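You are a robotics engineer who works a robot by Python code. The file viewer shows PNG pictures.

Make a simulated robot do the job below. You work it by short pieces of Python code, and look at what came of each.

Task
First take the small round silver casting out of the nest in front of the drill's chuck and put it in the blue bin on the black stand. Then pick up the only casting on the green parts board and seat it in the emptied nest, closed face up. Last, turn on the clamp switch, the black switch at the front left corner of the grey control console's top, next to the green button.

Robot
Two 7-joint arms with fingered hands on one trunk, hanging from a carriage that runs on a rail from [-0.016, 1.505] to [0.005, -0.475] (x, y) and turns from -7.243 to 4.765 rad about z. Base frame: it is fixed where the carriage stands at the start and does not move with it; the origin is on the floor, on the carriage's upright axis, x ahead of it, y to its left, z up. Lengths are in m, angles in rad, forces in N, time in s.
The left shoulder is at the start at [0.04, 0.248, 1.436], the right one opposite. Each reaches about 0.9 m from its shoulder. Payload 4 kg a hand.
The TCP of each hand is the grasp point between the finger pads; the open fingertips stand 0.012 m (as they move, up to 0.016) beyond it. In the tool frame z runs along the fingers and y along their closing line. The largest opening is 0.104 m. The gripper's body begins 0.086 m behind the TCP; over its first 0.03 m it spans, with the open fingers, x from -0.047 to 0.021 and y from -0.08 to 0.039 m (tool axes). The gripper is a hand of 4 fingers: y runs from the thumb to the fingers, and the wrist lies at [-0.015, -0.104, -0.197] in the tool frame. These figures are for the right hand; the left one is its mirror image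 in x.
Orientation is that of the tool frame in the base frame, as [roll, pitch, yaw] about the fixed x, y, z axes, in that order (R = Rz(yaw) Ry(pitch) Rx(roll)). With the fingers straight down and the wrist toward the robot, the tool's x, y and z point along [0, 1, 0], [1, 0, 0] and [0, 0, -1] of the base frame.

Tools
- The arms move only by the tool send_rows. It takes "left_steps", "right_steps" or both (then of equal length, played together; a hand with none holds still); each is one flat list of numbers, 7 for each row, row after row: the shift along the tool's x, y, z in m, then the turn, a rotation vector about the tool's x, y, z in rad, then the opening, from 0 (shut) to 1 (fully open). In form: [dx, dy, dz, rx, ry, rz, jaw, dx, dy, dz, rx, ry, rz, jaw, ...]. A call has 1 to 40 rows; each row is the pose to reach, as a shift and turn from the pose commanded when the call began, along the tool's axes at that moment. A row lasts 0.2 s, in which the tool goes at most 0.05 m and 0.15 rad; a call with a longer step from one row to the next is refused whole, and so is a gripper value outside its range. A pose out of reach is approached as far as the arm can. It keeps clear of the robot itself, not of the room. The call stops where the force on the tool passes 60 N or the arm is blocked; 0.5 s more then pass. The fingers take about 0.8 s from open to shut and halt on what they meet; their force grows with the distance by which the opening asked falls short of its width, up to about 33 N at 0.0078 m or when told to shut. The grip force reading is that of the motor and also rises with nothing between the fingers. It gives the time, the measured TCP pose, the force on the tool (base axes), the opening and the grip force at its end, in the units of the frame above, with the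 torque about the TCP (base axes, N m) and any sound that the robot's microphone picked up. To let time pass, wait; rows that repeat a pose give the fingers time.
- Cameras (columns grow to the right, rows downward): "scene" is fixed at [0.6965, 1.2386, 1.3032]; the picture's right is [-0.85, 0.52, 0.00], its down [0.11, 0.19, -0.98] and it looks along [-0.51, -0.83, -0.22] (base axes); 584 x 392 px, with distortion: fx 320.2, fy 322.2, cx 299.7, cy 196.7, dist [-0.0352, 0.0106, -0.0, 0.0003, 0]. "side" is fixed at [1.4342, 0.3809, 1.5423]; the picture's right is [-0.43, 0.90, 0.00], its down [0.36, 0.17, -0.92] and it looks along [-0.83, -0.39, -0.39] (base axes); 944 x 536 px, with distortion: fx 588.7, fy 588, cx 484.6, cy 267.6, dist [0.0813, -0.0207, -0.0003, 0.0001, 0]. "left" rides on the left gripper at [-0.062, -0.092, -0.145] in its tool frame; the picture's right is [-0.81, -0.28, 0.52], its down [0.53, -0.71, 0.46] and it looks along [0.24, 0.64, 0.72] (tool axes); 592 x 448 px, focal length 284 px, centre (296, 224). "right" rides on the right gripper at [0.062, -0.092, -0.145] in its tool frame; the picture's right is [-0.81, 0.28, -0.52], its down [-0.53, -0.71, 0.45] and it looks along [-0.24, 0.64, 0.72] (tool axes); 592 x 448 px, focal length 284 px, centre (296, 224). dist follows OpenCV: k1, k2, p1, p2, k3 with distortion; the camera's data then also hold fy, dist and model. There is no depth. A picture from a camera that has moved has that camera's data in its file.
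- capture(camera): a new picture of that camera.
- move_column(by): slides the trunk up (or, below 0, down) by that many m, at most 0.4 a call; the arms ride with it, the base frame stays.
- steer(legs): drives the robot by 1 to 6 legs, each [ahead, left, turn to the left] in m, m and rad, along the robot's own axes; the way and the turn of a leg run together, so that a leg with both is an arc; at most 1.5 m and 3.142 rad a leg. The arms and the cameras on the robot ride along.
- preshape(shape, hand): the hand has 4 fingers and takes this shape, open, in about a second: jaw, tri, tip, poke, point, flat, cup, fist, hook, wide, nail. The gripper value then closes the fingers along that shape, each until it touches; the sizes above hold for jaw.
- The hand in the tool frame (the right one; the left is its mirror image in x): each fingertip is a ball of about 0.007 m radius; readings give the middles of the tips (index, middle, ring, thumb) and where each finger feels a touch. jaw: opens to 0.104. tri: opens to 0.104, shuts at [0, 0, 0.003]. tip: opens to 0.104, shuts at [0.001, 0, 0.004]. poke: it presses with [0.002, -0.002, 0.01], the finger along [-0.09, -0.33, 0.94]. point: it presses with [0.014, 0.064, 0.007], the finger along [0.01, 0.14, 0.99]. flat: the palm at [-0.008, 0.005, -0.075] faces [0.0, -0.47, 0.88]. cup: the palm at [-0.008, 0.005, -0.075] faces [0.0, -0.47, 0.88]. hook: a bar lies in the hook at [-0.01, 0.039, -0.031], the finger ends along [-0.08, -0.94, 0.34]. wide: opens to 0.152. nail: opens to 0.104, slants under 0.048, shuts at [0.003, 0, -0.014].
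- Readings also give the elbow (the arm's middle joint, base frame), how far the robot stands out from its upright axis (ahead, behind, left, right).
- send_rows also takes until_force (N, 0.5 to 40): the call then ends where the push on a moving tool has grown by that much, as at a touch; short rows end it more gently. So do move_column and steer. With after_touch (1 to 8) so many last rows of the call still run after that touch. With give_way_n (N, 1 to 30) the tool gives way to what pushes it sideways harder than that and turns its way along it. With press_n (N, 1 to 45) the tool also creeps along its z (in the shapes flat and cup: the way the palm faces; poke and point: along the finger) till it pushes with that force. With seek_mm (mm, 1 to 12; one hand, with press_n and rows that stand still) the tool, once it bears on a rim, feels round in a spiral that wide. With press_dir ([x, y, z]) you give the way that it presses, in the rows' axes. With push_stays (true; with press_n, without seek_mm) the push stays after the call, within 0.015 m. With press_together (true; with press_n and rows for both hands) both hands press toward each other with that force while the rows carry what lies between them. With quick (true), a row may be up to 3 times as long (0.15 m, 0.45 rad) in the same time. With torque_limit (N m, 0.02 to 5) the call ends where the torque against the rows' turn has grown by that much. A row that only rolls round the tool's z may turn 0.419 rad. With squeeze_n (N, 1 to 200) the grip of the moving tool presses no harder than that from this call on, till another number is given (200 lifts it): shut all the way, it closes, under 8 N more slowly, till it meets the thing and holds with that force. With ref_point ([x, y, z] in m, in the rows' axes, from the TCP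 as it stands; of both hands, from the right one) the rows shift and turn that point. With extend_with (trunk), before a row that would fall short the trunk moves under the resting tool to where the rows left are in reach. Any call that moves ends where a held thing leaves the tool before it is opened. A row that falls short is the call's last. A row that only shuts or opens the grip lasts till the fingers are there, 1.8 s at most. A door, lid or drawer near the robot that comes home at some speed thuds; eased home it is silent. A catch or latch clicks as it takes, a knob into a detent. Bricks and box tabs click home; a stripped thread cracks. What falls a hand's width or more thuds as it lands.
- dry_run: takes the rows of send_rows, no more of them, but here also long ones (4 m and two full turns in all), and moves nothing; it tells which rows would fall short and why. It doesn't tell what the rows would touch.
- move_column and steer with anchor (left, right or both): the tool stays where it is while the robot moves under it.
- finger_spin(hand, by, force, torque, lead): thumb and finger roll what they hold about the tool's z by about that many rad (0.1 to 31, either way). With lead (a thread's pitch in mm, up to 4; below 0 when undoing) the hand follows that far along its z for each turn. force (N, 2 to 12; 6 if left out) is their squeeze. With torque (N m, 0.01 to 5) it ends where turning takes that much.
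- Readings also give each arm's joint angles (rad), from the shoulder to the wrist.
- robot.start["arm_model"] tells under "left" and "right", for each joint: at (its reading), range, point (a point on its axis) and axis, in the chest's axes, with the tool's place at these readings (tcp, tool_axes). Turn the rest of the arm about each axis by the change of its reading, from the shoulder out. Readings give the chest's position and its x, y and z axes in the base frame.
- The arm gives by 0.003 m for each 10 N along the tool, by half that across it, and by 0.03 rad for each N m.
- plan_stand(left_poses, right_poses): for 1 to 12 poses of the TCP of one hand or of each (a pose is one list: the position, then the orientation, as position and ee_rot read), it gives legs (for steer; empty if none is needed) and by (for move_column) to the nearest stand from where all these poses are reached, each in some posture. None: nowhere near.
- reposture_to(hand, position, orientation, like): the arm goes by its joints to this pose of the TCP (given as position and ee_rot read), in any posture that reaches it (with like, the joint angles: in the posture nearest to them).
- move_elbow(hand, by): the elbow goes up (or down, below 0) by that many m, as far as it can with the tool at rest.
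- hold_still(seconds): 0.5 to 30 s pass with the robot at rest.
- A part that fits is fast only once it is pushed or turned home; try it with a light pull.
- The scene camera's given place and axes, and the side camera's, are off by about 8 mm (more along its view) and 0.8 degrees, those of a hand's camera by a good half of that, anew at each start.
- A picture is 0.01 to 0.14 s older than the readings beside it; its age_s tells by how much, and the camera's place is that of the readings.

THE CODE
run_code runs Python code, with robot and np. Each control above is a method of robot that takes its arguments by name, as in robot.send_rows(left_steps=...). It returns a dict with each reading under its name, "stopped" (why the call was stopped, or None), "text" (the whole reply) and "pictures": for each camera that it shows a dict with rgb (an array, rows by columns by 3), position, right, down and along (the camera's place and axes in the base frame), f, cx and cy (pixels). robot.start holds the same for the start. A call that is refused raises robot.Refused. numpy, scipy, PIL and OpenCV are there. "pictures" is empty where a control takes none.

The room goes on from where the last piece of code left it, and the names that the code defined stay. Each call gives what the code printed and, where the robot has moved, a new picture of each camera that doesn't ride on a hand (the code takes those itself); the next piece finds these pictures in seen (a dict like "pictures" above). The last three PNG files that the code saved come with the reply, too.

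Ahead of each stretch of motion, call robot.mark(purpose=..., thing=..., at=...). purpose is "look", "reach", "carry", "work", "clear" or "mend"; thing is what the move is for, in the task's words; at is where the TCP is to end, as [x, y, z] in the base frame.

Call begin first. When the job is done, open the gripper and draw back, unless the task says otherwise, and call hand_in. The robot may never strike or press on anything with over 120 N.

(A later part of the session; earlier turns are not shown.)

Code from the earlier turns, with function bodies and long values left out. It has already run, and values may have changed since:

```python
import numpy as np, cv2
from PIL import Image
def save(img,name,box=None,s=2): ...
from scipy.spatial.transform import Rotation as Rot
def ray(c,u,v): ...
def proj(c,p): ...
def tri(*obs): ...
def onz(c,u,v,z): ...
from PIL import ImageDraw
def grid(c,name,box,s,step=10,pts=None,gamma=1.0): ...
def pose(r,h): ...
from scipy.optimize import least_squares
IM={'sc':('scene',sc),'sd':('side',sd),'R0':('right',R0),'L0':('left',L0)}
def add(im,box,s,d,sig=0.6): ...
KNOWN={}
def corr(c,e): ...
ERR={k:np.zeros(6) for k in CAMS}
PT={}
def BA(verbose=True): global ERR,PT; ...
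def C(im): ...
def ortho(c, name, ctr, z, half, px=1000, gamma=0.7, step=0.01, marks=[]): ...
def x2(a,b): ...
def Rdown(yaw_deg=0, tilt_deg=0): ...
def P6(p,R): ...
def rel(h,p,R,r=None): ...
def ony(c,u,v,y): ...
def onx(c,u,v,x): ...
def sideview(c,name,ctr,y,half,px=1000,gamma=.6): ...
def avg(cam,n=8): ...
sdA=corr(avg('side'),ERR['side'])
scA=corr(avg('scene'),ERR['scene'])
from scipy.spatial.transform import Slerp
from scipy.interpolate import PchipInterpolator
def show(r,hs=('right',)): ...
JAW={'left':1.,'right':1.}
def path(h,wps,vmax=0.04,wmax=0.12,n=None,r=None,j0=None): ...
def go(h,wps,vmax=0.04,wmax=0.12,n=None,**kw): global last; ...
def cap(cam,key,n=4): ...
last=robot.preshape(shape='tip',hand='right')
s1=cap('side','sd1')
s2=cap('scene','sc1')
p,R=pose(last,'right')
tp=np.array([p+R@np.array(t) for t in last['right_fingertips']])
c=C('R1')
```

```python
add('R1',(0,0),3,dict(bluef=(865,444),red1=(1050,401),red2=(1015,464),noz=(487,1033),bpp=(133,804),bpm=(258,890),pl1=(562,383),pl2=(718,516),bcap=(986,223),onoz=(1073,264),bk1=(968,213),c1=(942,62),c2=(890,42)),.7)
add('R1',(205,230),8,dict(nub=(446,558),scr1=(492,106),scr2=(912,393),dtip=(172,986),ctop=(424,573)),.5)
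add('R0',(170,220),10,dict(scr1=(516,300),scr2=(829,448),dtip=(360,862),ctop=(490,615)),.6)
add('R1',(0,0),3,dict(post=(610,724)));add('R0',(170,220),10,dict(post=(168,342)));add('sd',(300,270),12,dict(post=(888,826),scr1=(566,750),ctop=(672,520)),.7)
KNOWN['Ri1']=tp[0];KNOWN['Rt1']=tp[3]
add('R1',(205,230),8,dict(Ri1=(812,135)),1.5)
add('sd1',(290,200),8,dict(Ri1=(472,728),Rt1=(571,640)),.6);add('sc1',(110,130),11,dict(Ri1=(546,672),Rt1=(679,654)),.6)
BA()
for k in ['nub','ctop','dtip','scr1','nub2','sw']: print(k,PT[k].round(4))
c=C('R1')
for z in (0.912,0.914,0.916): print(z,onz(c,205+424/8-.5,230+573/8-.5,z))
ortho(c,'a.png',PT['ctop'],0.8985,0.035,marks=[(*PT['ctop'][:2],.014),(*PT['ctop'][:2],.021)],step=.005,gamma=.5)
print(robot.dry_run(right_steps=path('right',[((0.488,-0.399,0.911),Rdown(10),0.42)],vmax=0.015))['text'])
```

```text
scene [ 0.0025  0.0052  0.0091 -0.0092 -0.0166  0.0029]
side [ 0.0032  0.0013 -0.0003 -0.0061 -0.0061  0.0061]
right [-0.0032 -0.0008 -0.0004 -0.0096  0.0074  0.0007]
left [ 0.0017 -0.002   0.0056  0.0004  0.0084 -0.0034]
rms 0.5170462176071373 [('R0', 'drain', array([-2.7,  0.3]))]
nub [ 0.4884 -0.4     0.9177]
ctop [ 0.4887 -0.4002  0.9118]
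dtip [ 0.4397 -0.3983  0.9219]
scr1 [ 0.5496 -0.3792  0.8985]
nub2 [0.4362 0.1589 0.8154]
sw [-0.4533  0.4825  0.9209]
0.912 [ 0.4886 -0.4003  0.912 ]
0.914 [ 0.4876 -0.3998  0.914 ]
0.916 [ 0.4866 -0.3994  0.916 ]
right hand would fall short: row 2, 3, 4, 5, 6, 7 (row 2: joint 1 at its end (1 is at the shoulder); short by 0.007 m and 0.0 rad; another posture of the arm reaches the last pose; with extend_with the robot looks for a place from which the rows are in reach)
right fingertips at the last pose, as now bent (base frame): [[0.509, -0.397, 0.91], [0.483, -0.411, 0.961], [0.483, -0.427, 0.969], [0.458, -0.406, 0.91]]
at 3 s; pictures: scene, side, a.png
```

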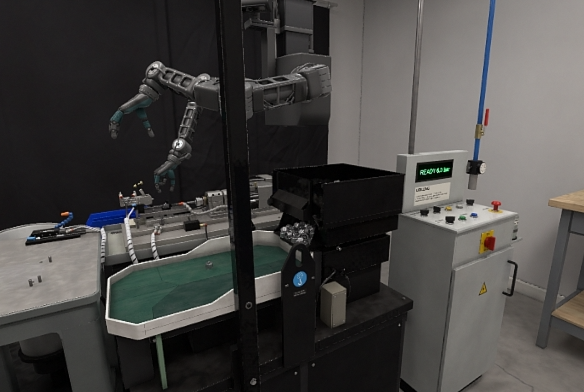

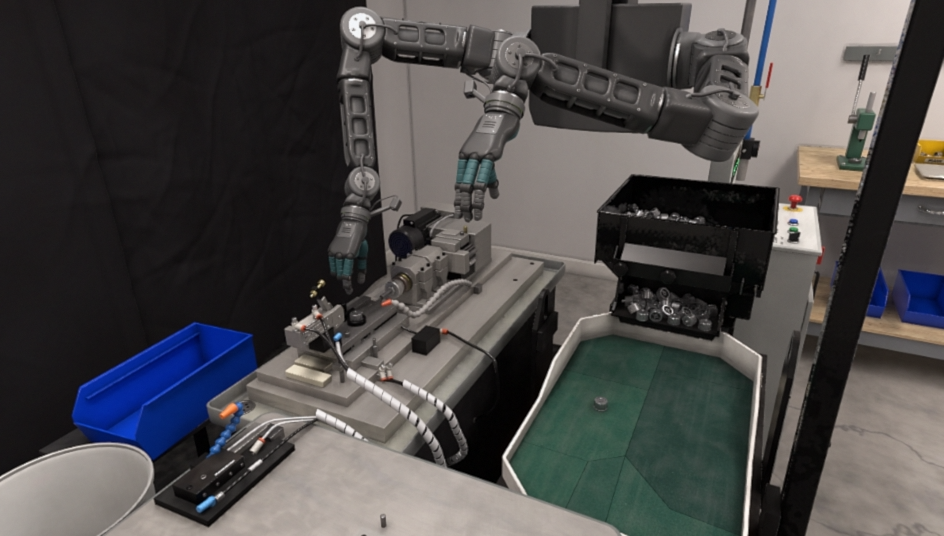

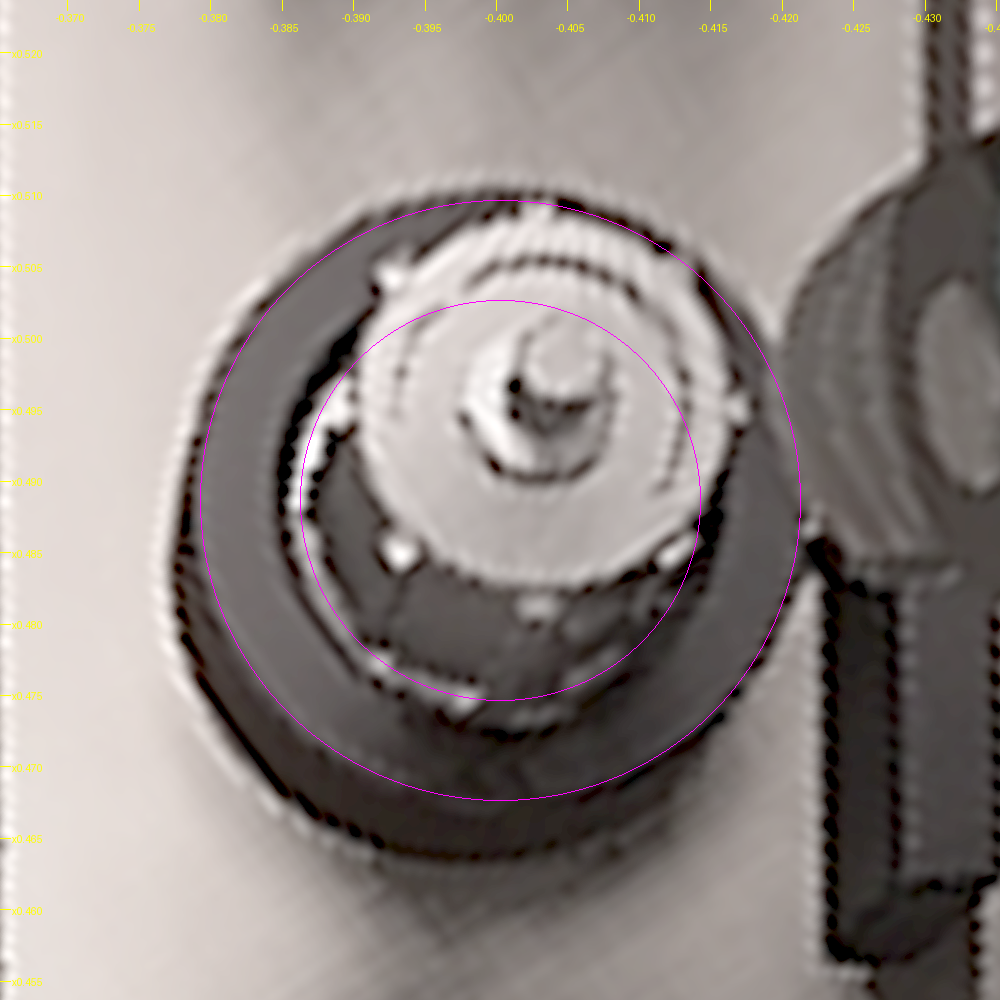

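```python
AM=robot.start['arm_model']
def FK(h,q):
    m=AM[h];T=np.eye(4);pts=[]
    for i in range(7):
        p=np.array(m['point'][i]);a=np.array(m['axis'][i]);a=a/np.linalg.norm(a)
        pts.append(T[:3,:3]@p+T[:3,3])
        R=Rot.from_rotvec(a*(q[i]-m['at'][i])).as_matrix();M=np.eye(4);M[:3,:3]=R;M[:3,3]=p-R@p;T=T@M
    A=np.array(m['tool_axes']).T;U,_,Vt=np.linalg.svd(A);A=U@Vt
    return T[:3,:3]@np.array(m['tcp'])+T[:3,3],T[:3,:3]@A,np.array(pts)
def chest(r=None):
    r=r or last;return np.array(r['chest position']),np.array(r['chest axes']).T
cp,cR=chest()
q0=np.array(last['right_joint angles']);print(FK('right',q0)[0]+cp,FK('right',q0)[2][3]+cp)
def IK(h,p,R,q0,cp,cR=np.eye(3),w=0.002):
    rg=np.array(AM[h]['range']);p=cR.T@(np.array(p)-cp);R=cR.T@R
    def f(q):
        a,B,_=FK(h,q);return np.r_[a-p,0.2*Rot.from_matrix(R.T@B).as_rotvec(),w*(q-q0)]
    s=least_squares(f,np.clip(q0,rg[:,0]+.02,rg[:,1]-.02),bounds=(rg[:,0]+.01,rg[:,1]-.01))
    return s.x,np.linalg.norm(s.fun[:6])
rng=np.random.default_rng(0);rg=np.array(AM['right']['range'])
sols=[]
for i in range(60):
    q,e=IK('right',(0.486,-0.399,0.985),Rdown(10),rng.uniform(rg[:,0],rg[:,1]),cp,w=0.0002)
    if e<1e-3: sols.append(q)
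sols.sort(key=lambda q:np.linalg.norm(q-q0))
for q in sols:
    tr=np.array([FK('right',q0+(q-q0)*t)[0]+cp for t in np.linspace(0,1,21)])
    print(q.round(2),'elbow',(FK('right',q)[2][3]+cp).round(2),'swing',tr.min(0).round(2),tr.max(0).round(2))
cs=C('sd');cc=C('sc')
print('curtain edge',x2(ray(cs,380,200),ray(cc,327,100)))
grid(sdA,'a.png',(0,0,560,536),2,step=50,gamma=.45)
```

```text
[ 0.48498467 -0.39733745  0.98440717] [ 0.22118996 -0.51425324  1.48284771]
[-1.14  2.22  0.15  1.8  -0.29 -0.29  2.34] elbow [ 0.23 -0.5   1.49] swing [ 0.48 -0.4   0.98] [ 0.49 -0.4   0.99]
[-1.13  2.27  0.11  1.8  -0.4  -0.3   2.49] elbow [ 0.24 -0.5   1.5 ] swing [ 0.48 -0.4   0.98] [ 0.49 -0.4   0.99]
[ 0.15  1.24 -0.64  1.8   0.82 -0.6   0.47] elbow [ 0.08 -0.55  1.32] swing [ 0.45 -0.57  0.98] [ 0.49 -0.4   1.04]
[ 0.62  1.34 -1.21  1.8   0.78 -0.5   0.67] elbow [ 0.11 -0.56  1.36] swing [ 0.44 -0.59  0.98] [ 0.49 -0.4   1.04]
[-0.14  0.64  0.07  1.8   0.71 -1.02 -0.11] elbow [ 0.03 -0.44  1.18] swing [ 0.45 -0.59  0.98] [ 0.51 -0.4   1.05]
[-0.14  0.59  0.1   1.8  -2.45  1.05  2.99] elbow [ 0.03 -0.43  1.17] swing [ 0.45 -0.44  0.98] [ 0.49 -0.4   1.05]
[-0.11  0.43  0.21  1.8   0.62 -1.14 -0.28] elbow [ 0.04 -0.39  1.14] swing [ 0.44 -0.62  0.98] [ 0.51 -0.4   1.07]
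[-0.13  0.52  0.15  1.8  -2.48  1.09  2.94] elbow [ 0.03 -0.41  1.16] swing [ 0.45 -0.44  0.98] [ 0.49 -0.4   1.05]
[-0.1   0.39  0.23  1.8   0.6  -1.16 -0.31] elbow [ 0.04 -0.38  1.14] swing [ 0.44 -0.62  0.98] [ 0.51 -0.4   1.07]
[ 1.04  1.35 -1.69  1.8   0.72 -0.44  0.81] elbow [ 0.12 -0.56  1.38] swing [ 0.42 -0.6   0.98] [ 0.49 -0.4   1.05]
[-0.07  0.3   0.29  1.8   0.56 -1.21 -0.4 ] elbow [ 0.05 -0.35  1.13] swing [ 0.44 -0.63  0.98] [ 0.52 -0.4   1.08]
[ 1.21  1.34 -1.88  1.8   0.69 -0.41  0.88] elbow [ 0.13 -0.56  1.39] swing [ 0.41 -0.61  0.97] [ 0.49 -0.4   1.05]
[ 1.36  1.33 -2.05  1.8   0.66 -0.39  0.95] elbow [ 0.14 -0.56  1.4 ] swing [ 0.4  -0.61  0.97] [ 0.49 -0.4   1.05]
[ 1.38  1.32 -2.08  1.8   0.65 -0.39  0.96] elbow [ 0.14 -0.56  1.4 ] swing [ 0.4  -0.61  0.97] [ 0.49 -0.4   1.05]
[ 1.49  1.31 -2.2   1.8   0.62 -0.37  1.02] elbow [ 0.15 -0.55  1.41] swing [ 0.4  -0.61  0.96] [ 0.49 -0.4   1.05]
[ 1.56  1.29 -2.29  1.8   0.59 -0.36  1.08] elbow [ 0.15 -0.55  1.42] swing [ 0.39 -0.61  0.96] [ 0.49 -0.4   1.05]
[ 0.11 -0.09  0.58  1.8   0.31 -1.37 -0.77] elbow [ 0.1  -0.24  1.12] swing [ 0.42 -0.69  0.98] [ 0.54 -0.4   1.13]
[ 0.13 -0.11  0.61  1.8  -2.85  1.38  2.34] elbow [ 0.1  -0.23  1.12] swing [ 0.48 -0.51  0.98] [ 0.51 -0.4   1.12]
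[ 0.13 -0.12  0.61  1.8  -2.85  1.39  2.34] elbow [ 0.11 -0.23  1.12] swing [ 0.48 -0.52  0.98] [ 0.51 -0.4   1.12]
[ 0.13 -0.12  0.61  1.8  -2.85  1.39  2.34] elbow [ 0.11 -0.23  1.12] swing [ 0.48 -0.52  0.98] [ 0.51 -0.4   1.12]
[ 0.13 -0.12  0.61  1.8  -2.85  1.39  2.34] elbow [ 0.11 -0.23  1.12] swing [ 0.48 -0.52  0.98] [ 0.51 -0.4   1.12]
[ 1.76  1.22 -2.56  1.8   0.44 -0.31  1.32] elbow [ 0.17 -0.55  1.44] swing [ 0.38 -0.61  0.95] [ 0.49 -0.39  1.04]
[ 0.18 -0.19  0.68  1.8   0.23 -1.41 -0.88] elbow [ 0.12 -0.21  1.12] swing [ 0.42 -0.71  0.98] [ 0.55 -0.4   1.16]
[ 1.47 -0.39  2.18  1.8   2.56  1.18  1.09] elbow [ 0.35 -0.15  1.39] swing [-0.09 -0.82  0.96] [ 0.63 -0.38  1.81]
[ 1.76 -0.09  2.56  1.8   2.39  0.94  0.74] elbow [ 0.36 -0.23  1.47] swing [-0.24 -0.77  0.93] [ 0.65 -0.37  1.89]
[ 1.76 -0.09  2.56  1.8   2.39  0.94  0.74] elbow [ 0.36 -0.23  1.47] swing [-0.24 -0.77  0.93] [ 0.65 -0.37  1.89]
[ 0.51  1.33 -1.09  1.8  -2.35  0.51 -2.51] elbow [ 0.1  -0.56  1.35] swing [ 0.46 -0.54  0.98] [ 0.49 -0.4   1.07]
[ 0.76  1.35 -1.37  1.8  -2.38  0.47 -2.42] elbow [ 0.11 -0.56  1.37] swing [ 0.46 -0.56  0.98] [ 0.49 -0.4   1.07]
[-0.1   1.   -0.23  1.8  -2.33  0.78 -2.93] elbow [ 0.05 -0.52  1.25] swing [ 0.47 -0.48  0.98] [ 0.51 -0.4   1.07]
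[-0.12  0.94 -0.16  1.8  -2.34  0.82 -2.99] elbow [ 0.05 -0.51  1.24] swing [ 0.47 -0.48  0.98] [ 0.51 -0.39  1.07]
[ 1.47 -0.39  2.18  1.8  -0.58 -1.18 -2.05] elbow [ 0.35 -0.15  1.39] swing [ 0.06 -0.93  0.97] [ 0.65 -0.4   1.69]
[ 1.39  1.32 -2.09  1.8  -2.49  0.39 -2.18] elbow [ 0.14 -0.56  1.4 ] swing [ 0.45 -0.6   0.98] [ 0.49 -0.39  1.07]
[ 1.42  1.32 -2.12  1.8  -2.5   0.38 -2.16] elbow [ 0.14 -0.56  1.4 ] swing [ 0.45 -0.6   0.98] [ 0.49 -0.39  1.07]
[ 1.44  1.32 -2.14  1.8  -2.5   0.38 -2.15] elbow [ 0.14 -0.56  1.41] swing [ 0.45 -0.6   0.98] [ 0.49 -0.39  1.07]
[ 1.76  1.22 -2.56  1.8  -2.7   0.31 -1.83] elbow [ 0.17 -0.55  1.44] swing [ 0.43 -0.61  0.97] [ 0.49 -0.36  1.06]
[ 1.76 -0.09  2.56  1.8  -0.75 -0.94 -2.4 ] elbow [ 0.36 -0.24  1.47] swing [-0.14 -0.9   0.94] [ 0.67 -0.4   1.84]
[ 1.76 -0.09  2.56  1.8  -0.75 -0.94 -2.4 ] elbow [ 0.36 -0.24  1.47] swing [-0.14 -0.9   0.94] [ 0.67 -0.4   1.84]
curtain edge [-1.36  -1.658]
at 3 s; pictures: a.png
```

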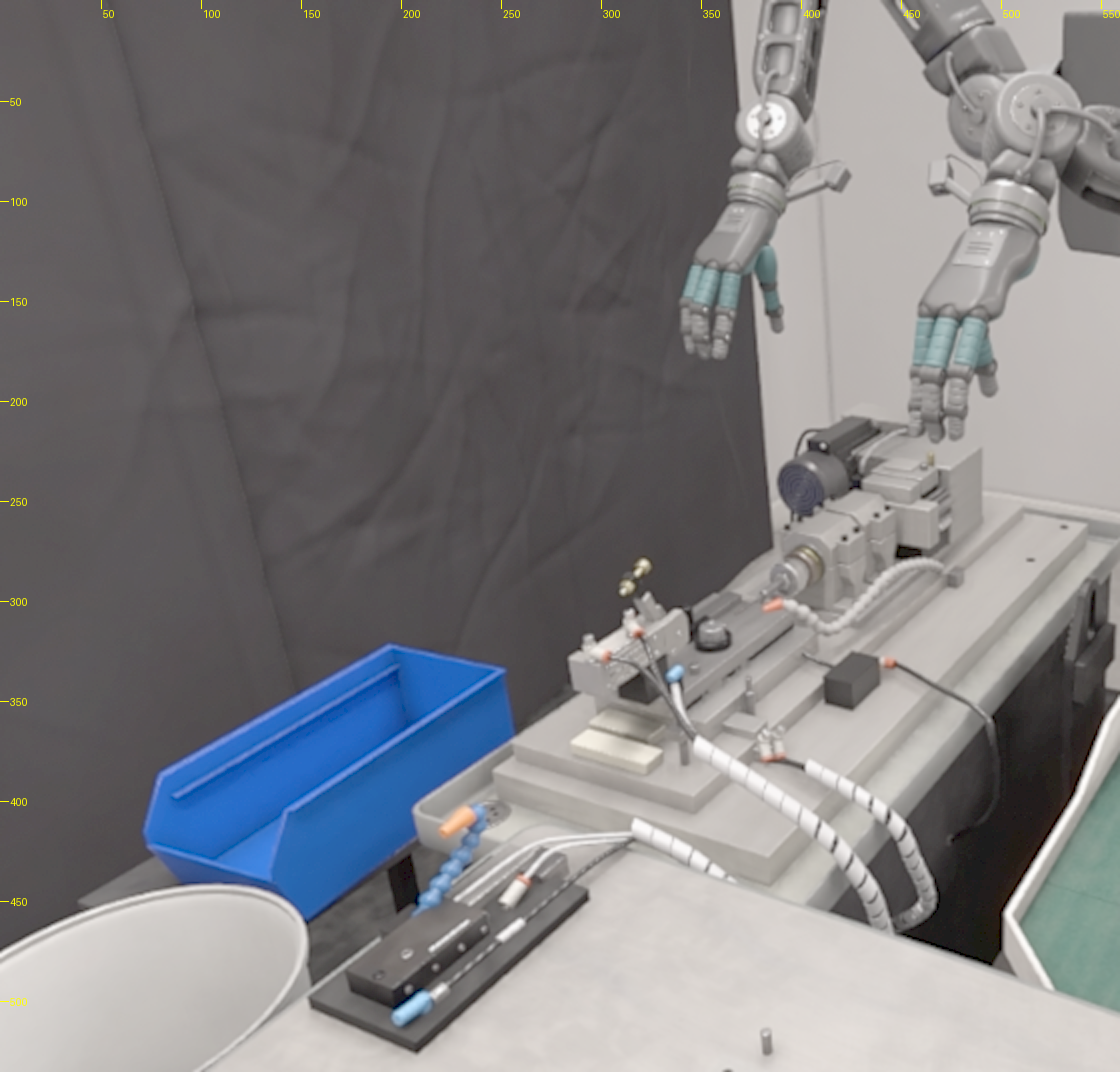

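```python
print('curtain foot',onz(C('R0'),378,420,0),onz(C('R0'),381,380,0))
print('pin',tri((C('sc1'),110+484/11-.5,130+757/11-.5),(C('R0'),170+69.8-.5,220+27.5-.5)))
print('index PIP outer',ony(C('sc1'),110+492/11-.5,130+590/11-.5,-0.388))
for z in (0.983,0.98,0.975):
    print(z,robot.dry_run(right_steps=path('right',[((0.4895,-0.3993,z),Rdown(22),0.39)],vmax=0.015))['text'])
```

```text
curtain foot [ 0.6277 -1.6542  0.    ] [ 0.8313 -1.6547  0.    ]
pin (array([ 0.5424, -0.3986,  0.9463]), [0.0019, 0.0019])
index PIP outer [ 0.5313 -0.388   1.0195]
0.983 every row is in reach
right fingertips at the last pose, as now bent (base frame): [[0.509, -0.393, 0.982], [0.487, -0.411, 1.033], [0.49, -0.427, 1.041], [0.461, -0.412, 0.982]]
0.98 every row is in reach
right fingertips at the last pose, as now bent (base frame): [[0.509, -0.393, 0.979], [0.487, -0.411, 1.03], [0.49, -0.427, 1.038], [0.461, -0.412, 0.979]]
0.975 every row is in reach
right fingertips at the last pose, as now bent (base frame): [[0.509, -0.393, 0.974], [0.487, -0.411, 1.025], [0.49, -0.427, 1.033], [0.461, -0.412, 0.974]]
at 3 s; pictures: scene, side
```

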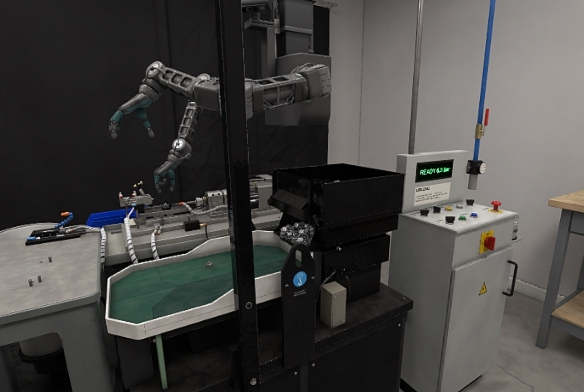

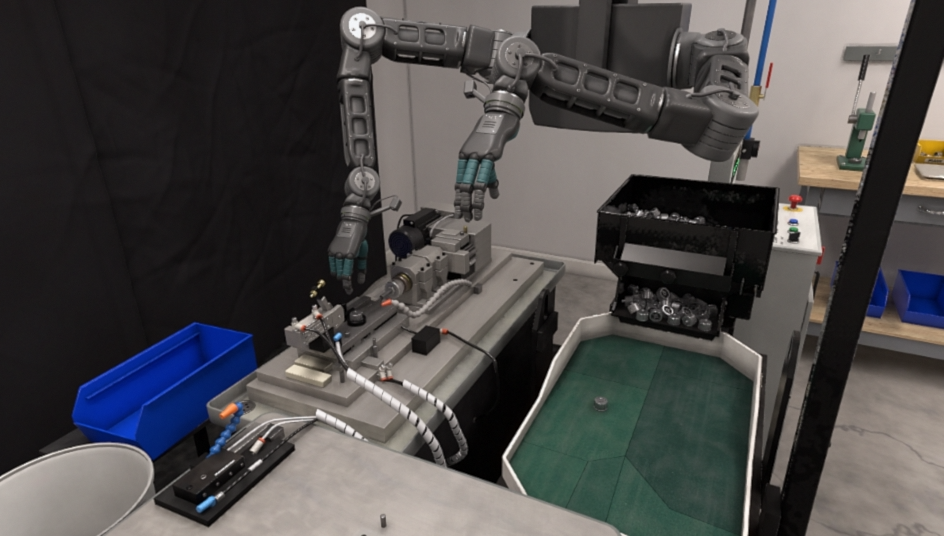

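```python
go('right',[((0.490,-0.3993,0.978),Rdown(22),0.38)],n=3)
p,R=pose(last,'right');tp=np.array([p+R@np.array(t) for t in last['right_fingertips']]);print(tp[[0,3]],tp[[0,3]].mean(0))
c=cap('right','R2')
ortho(c,'a.png',PT['ctop'],0.912,0.05,marks=[(*PT['ctop'][:2],.012)],step=.005,gamma=.6)
```

```text
stopped: None t 4.4
right [0.4878, -0.402, 0.9798] [-3.139, 0.004, 1.955] F [0.2, 0.4, -0.1] M [-0.03, 0.02, 0.03] gap 0.0401 grip 0.0
 tips [[-0.0002, 0.0267, 0.0041], [-0.0094, -0.0041, -0.0471], [-0.0248, -0.0069, -0.0544], [-0.0002, -0.0282, 0.0026]] 
 q [-1.159, 2.244, 0.126, 1.724, -1.044, -0.19, 2.943] elbow [0.24, -0.5001, 1.489]
{"right joints allow a turn about the tool's z of": [0.698, 0.0], 'trunk travel left (down, up)': [-0.558, 0.205], 'robot x, y, heading': [0.003, 0.0033, -0.004], 'stands out': [0.697, 0.094, 0.369, 0.575], 'chest position': [-0.0006, 0.0005, 1.436]}
[[ 0.51262477 -0.39219718  0.97563162]
 [ 0.46172845 -0.41276723  0.97727394]] [ 0.48717661 -0.4024822   0.97645278]
at 4 s; pictures: scene, side, a.png
```

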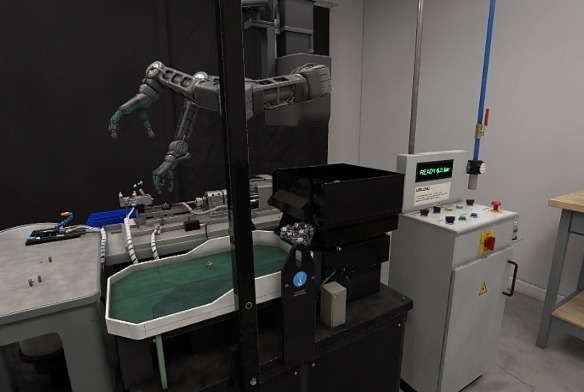

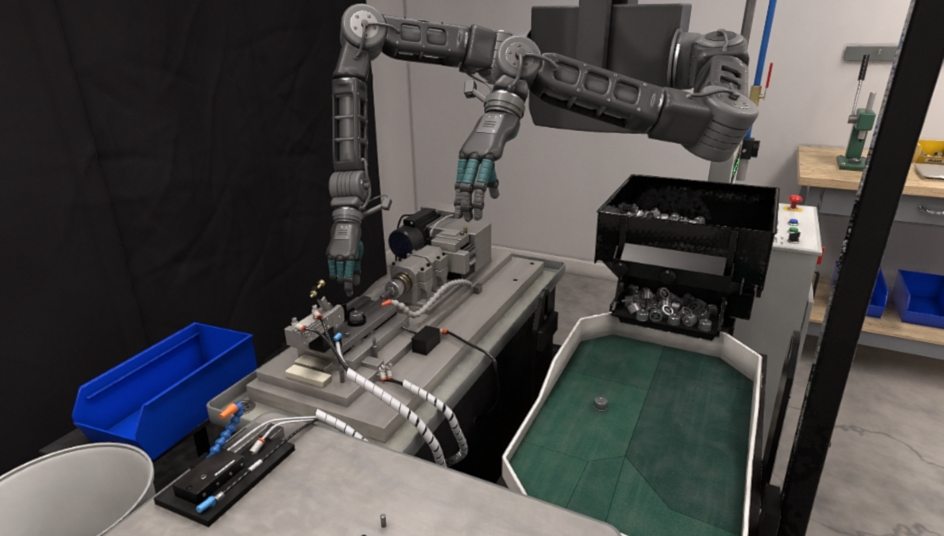

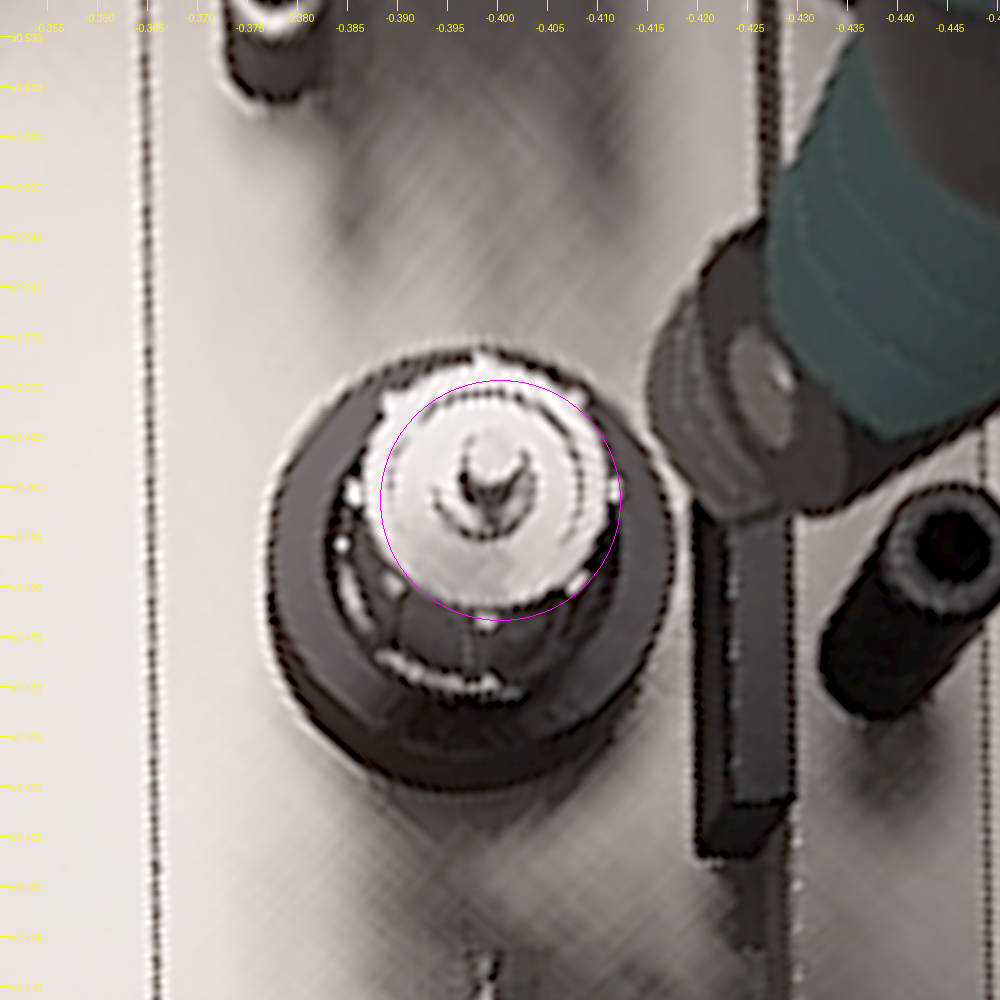

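```python
last=robot.move_column(by=-0.069,until_force=6);show(last)
p,R=pose(last,'right');tp=np.array([p+R@np.array(t) for t in last['right_fingertips']]);print(tp[[0,3]],tp[[0,3]].mean(0))
c=cap('right','R3')
grid(c,'a.png',(220,190,380,350),6,gamma=.6,pts=proj(c,np.vstack([tp[[0,3]],PT['ctop']])))
ortho(c,'b.png',PT['ctop'],0.912,0.05,marks=[(*PT['ctop'][:2],.012)],step=.005,gamma=.6)
s1=cap('side','sd3');grid(s1,'c.png',(310,260,400,345),11,gamma=.6,pts=proj(s1,tp))
```

```text
stopped: None t 9.2
right [0.4878, -0.4015, 0.9105] [-3.14, 0.004, 1.955] F [-0.6, -1.0, -0.6] M [-0.02, -0.03, 0.04] gap 0.0401 grip 0.0
 tips [[-0.0002, 0.0267, 0.0041], [-0.0094, -0.0041, -0.0471], [-0.0248, -0.0069, -0.0544], [-0.0002, -0.0282, 0.0026]] 
 q [-1.171, 2.248, 0.129, 1.719, -1.052, -0.199, 2.953] elbow [0.2428, -0.499, 1.4217]
{'trunk travel left (down, up)': [-0.489, 0.274], 'robot x, y, heading': [0.003, 0.0033, -0.004], 'stands out': [0.697, 0.094, 0.369, 0.574], 'chest position': [-0.0005, 0.0001, 1.3695]}
[[ 0.51262858 -0.39169552  0.90635831]
 [ 0.46173085 -0.41226638  0.90794574]] [ 0.48717972 -0.40198095  0.90715203]
at 9 s; pictures: scene, side, a.png, b.png, c.png
```

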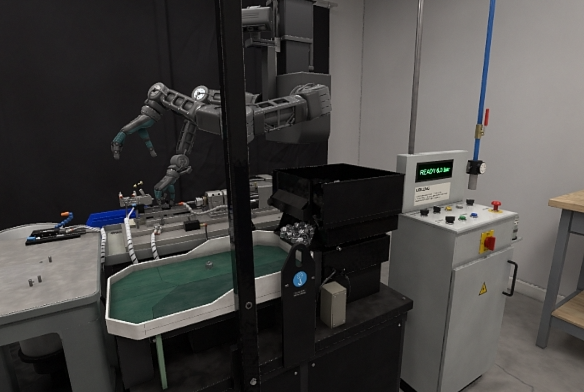

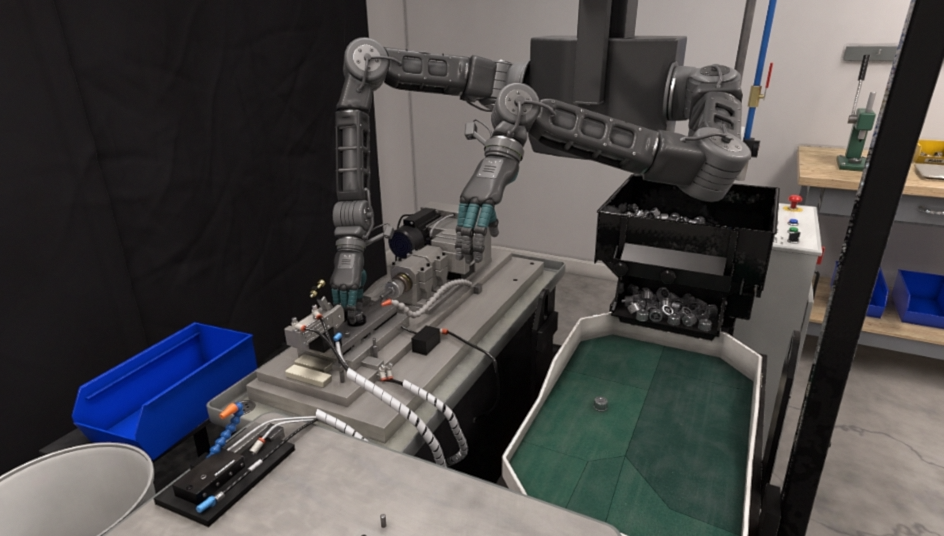

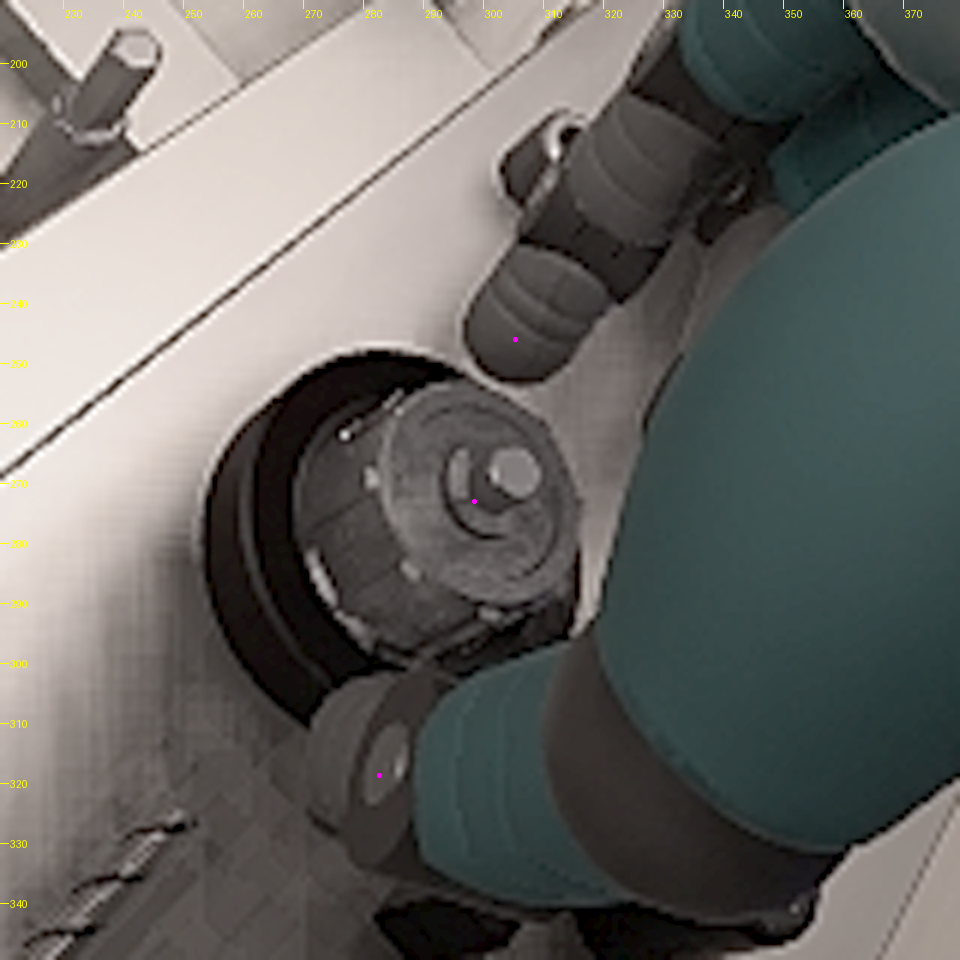

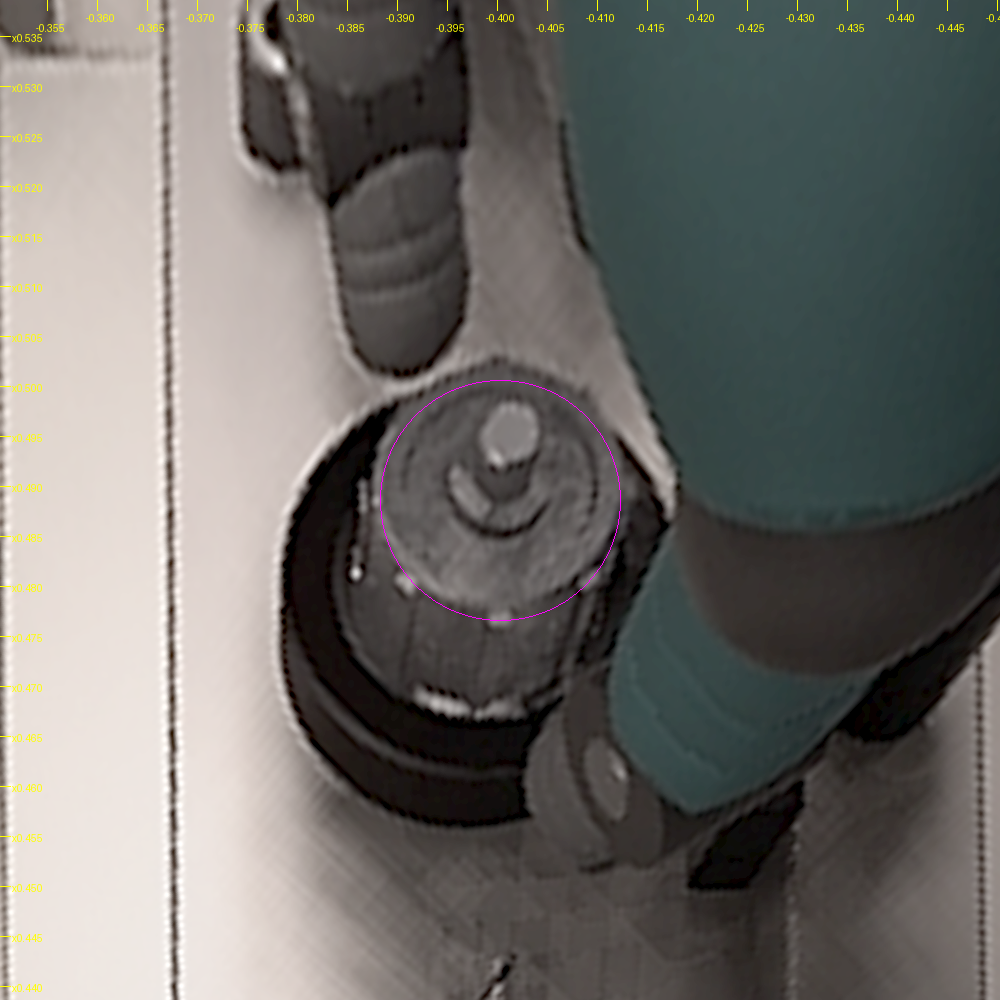

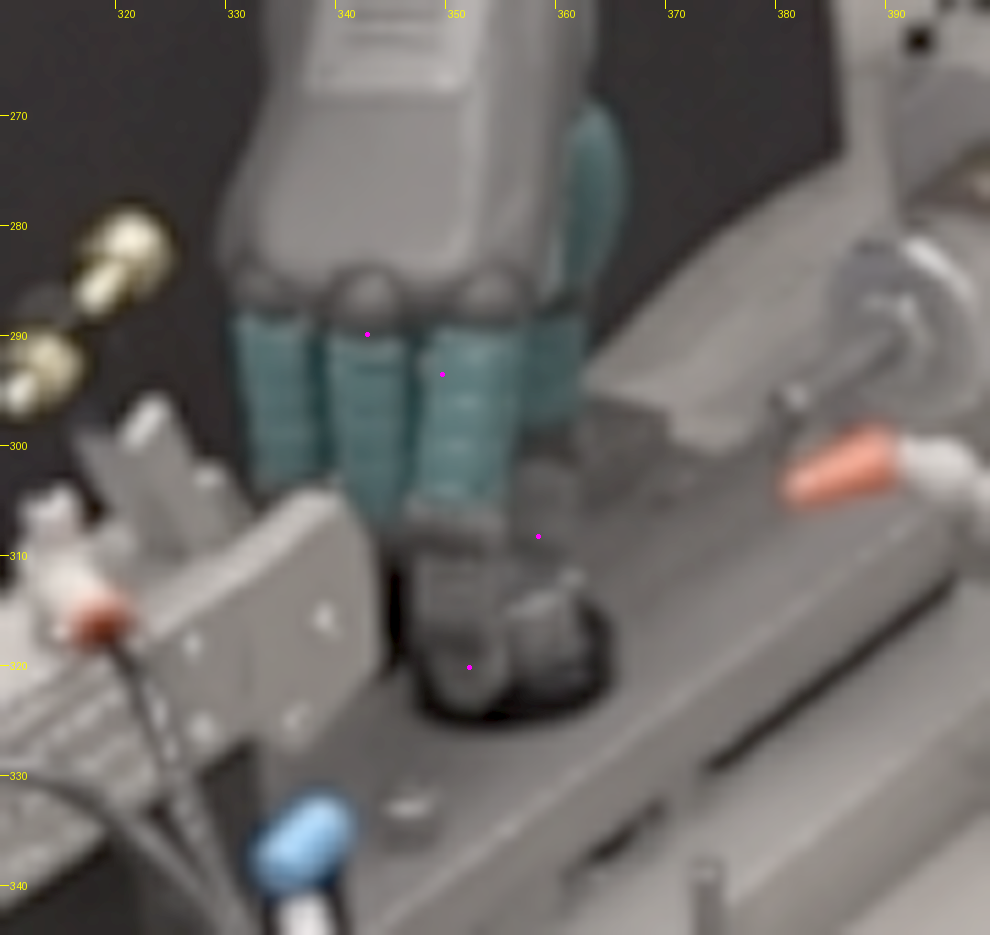

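```python
last=robot.send_rows(right_steps=[0.001,0.0027,0,0,0,0,0.32, 0.001,0.0027,0,0,0,0,0.0],squeeze_n=10);JAW['right']=0;show(last)
p,R=pose(last,'right');tp=np.array([p+R@np.array(t) for t in last['right_fingertips']]);print(tp[[0,3]],tp[[0,3]].mean(0))
GRASP1=(p.copy(),R.copy())
c=cap('right','R4')
grid(c,'a.png',(220,190,380,350),6,gamma=.6,pts=proj(c,np.vstack([tp[[0,3]],PT['ctop']])))
print(robot.dry_run(right_steps=path('right',[((p[0],p[1],0.935),Rdown(22),0),((0.48,-0.41,1.0),Rdown(10),0)],vmax=0.02))['text'])
```

```text
stopped: None t 11.1
right [0.4902, -0.3989, 0.9104] [-3.14, 0.004, 1.955] F [0.1, 0.5, 0.8] M [0.05, -0.02, -0.01] gap 0.0251 grip 9.5
 tips [[0.0004, 0.0171, 0.0038], [-0.0091, -0.0042, -0.0518], [-0.0254, -0.0071, -0.0601], [-0.0002, -0.0219, 0.0027]] 
 q [-1.171, 2.272, 0.117, 1.717, -1.066, -0.211, 2.99] elbow [0.2476, -0.4936, 1.4235]
{'right_touch': [[0.0015, 0.0126, 0.004], None, None, [0.0001, -0.0151, 0.0032]], "right joints allow a turn about the tool's z of": [0.698, 0.0], 'trunk travel left (down, up)': [-0.489, 0.274], 'robot x, y, heading': [0.003, 0.0033, -0.004], 'stands out': [0.697, 0.094, 0.369, 0.569], 'chest position': [-0.0004, 0.0001, 1.3692]}
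[[ 0.50590354 -0.39213619  0.9065712 ]
 [ 0.46997157 -0.40730548  0.9077357 ]] [ 0.48793756 -0.39972084  0.90715345]
every row is in reach
right fingertips at the last pose, as now bent (base frame): [[0.497, -0.407, 0.996], [0.478, -0.42, 1.052], [0.478, -0.436, 1.06], [0.46, -0.414, 0.997]]
at 11 s; pictures: scene, side, a.png
```

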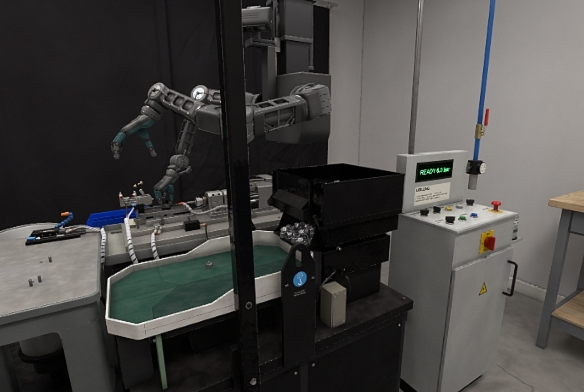

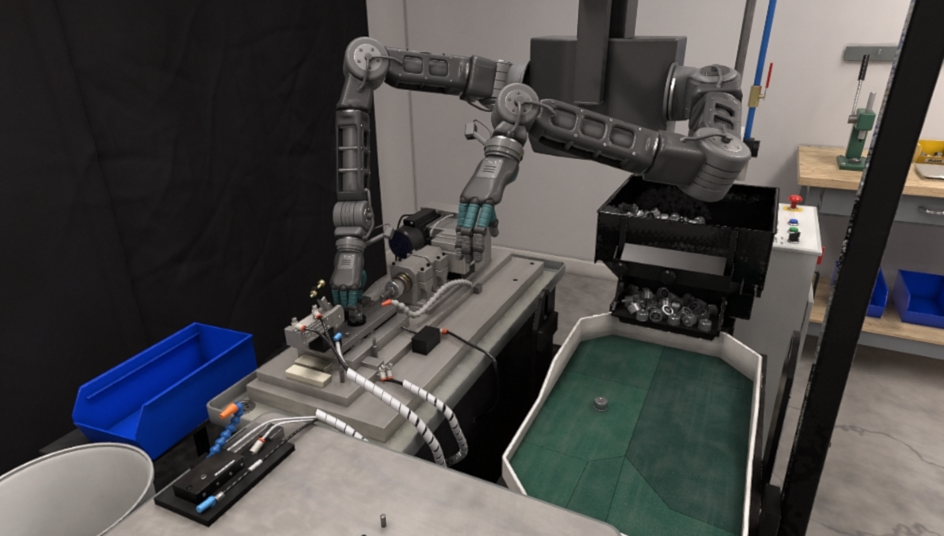

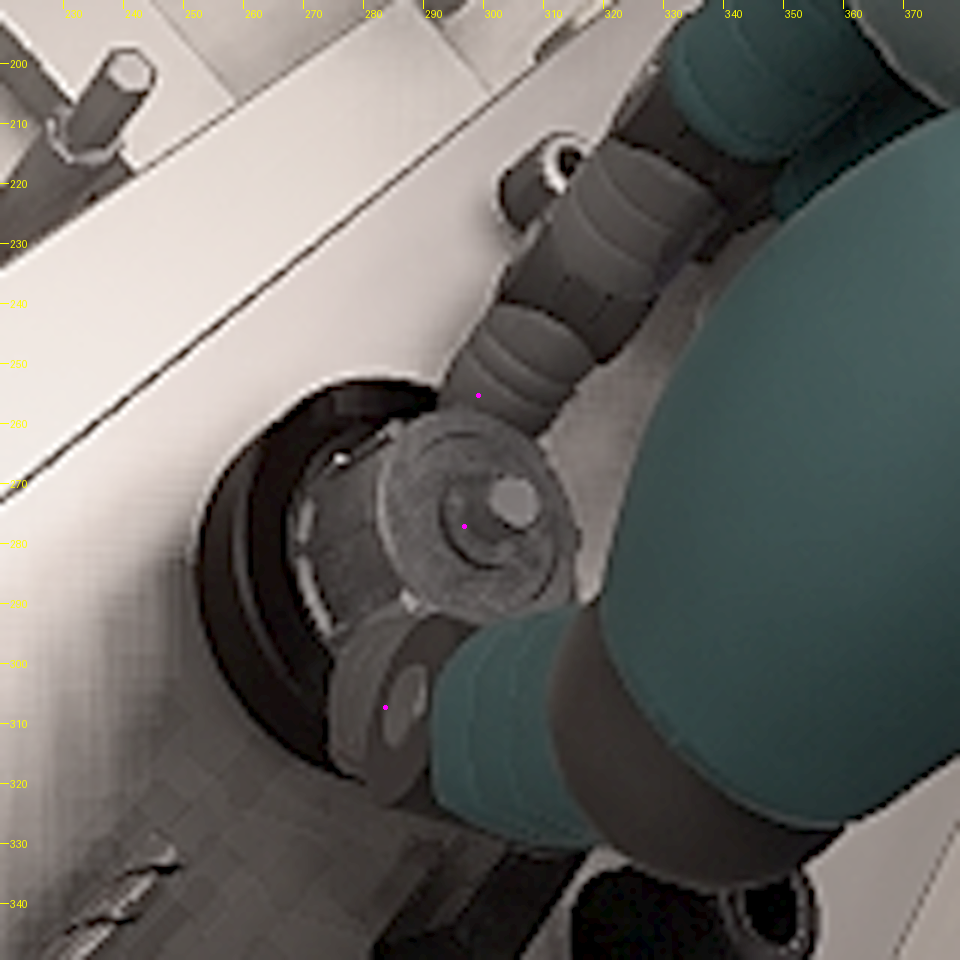

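```python
robot.mark(purpose='carry',thing='casting from the nest to the blue bin',at=[0.63,-0.78,0.685])
go('right',[((p[0],p[1],0.935),Rdown(22),0),((0.483,-0.408,0.995),Rdown(14),0)],vmax=0.02)
c=cap('right','R5',6)
grid(c,'a.png',(190,220,350,380),6,gamma=.5)
ortho(c,'b.png',(0.489,-0.400),0.898,0.035,marks=[(0.489,-0.4,.015),(0.489,-0.4,.021)],step=.005,gamma=.45)
s1=cap('side','sd5');grid(s1,'c.png',(310,250,400,345),11,gamma=.5)
```

```text
stopped: None t 13.0
right [0.4833, -0.4065, 0.9963] [3.141, -0.003, 1.817] F [-0.5, -0.3, 0.5] M [-0.01, 0.0, 0.0] gap 0.0219 grip 10.0
 tips [[0.0002, 0.0161, 0.0039], [-0.0078, -0.0028, -0.0582], [-0.0248, -0.0053, -0.066], [-0.0002, -0.0219, 0.0027]] 
 q [-0.787, 2.288, -0.105, 1.93, -0.538, -0.171, 2.613] elbow [0.2098, -0.4913, 1.4943]
{'right_touch': [[0.0, 0.0118, 0.0042], None, None, [-0.0005, -0.0154, 0.0035]], "right joints allow a turn about the tool's z of": [2.269, -1.571], 'trunk travel left (down, up)': [-0.489, 0.274], 'robot x, y, heading': [0.003, 0.0033, -0.004], 'stands out': [0.697, 0.094, 0.369, 0.571], 'chest position': [0.0003, -0.0004, 1.3686]}
at 13 s; pictures: scene, side, a.png, b.png, c.png
```

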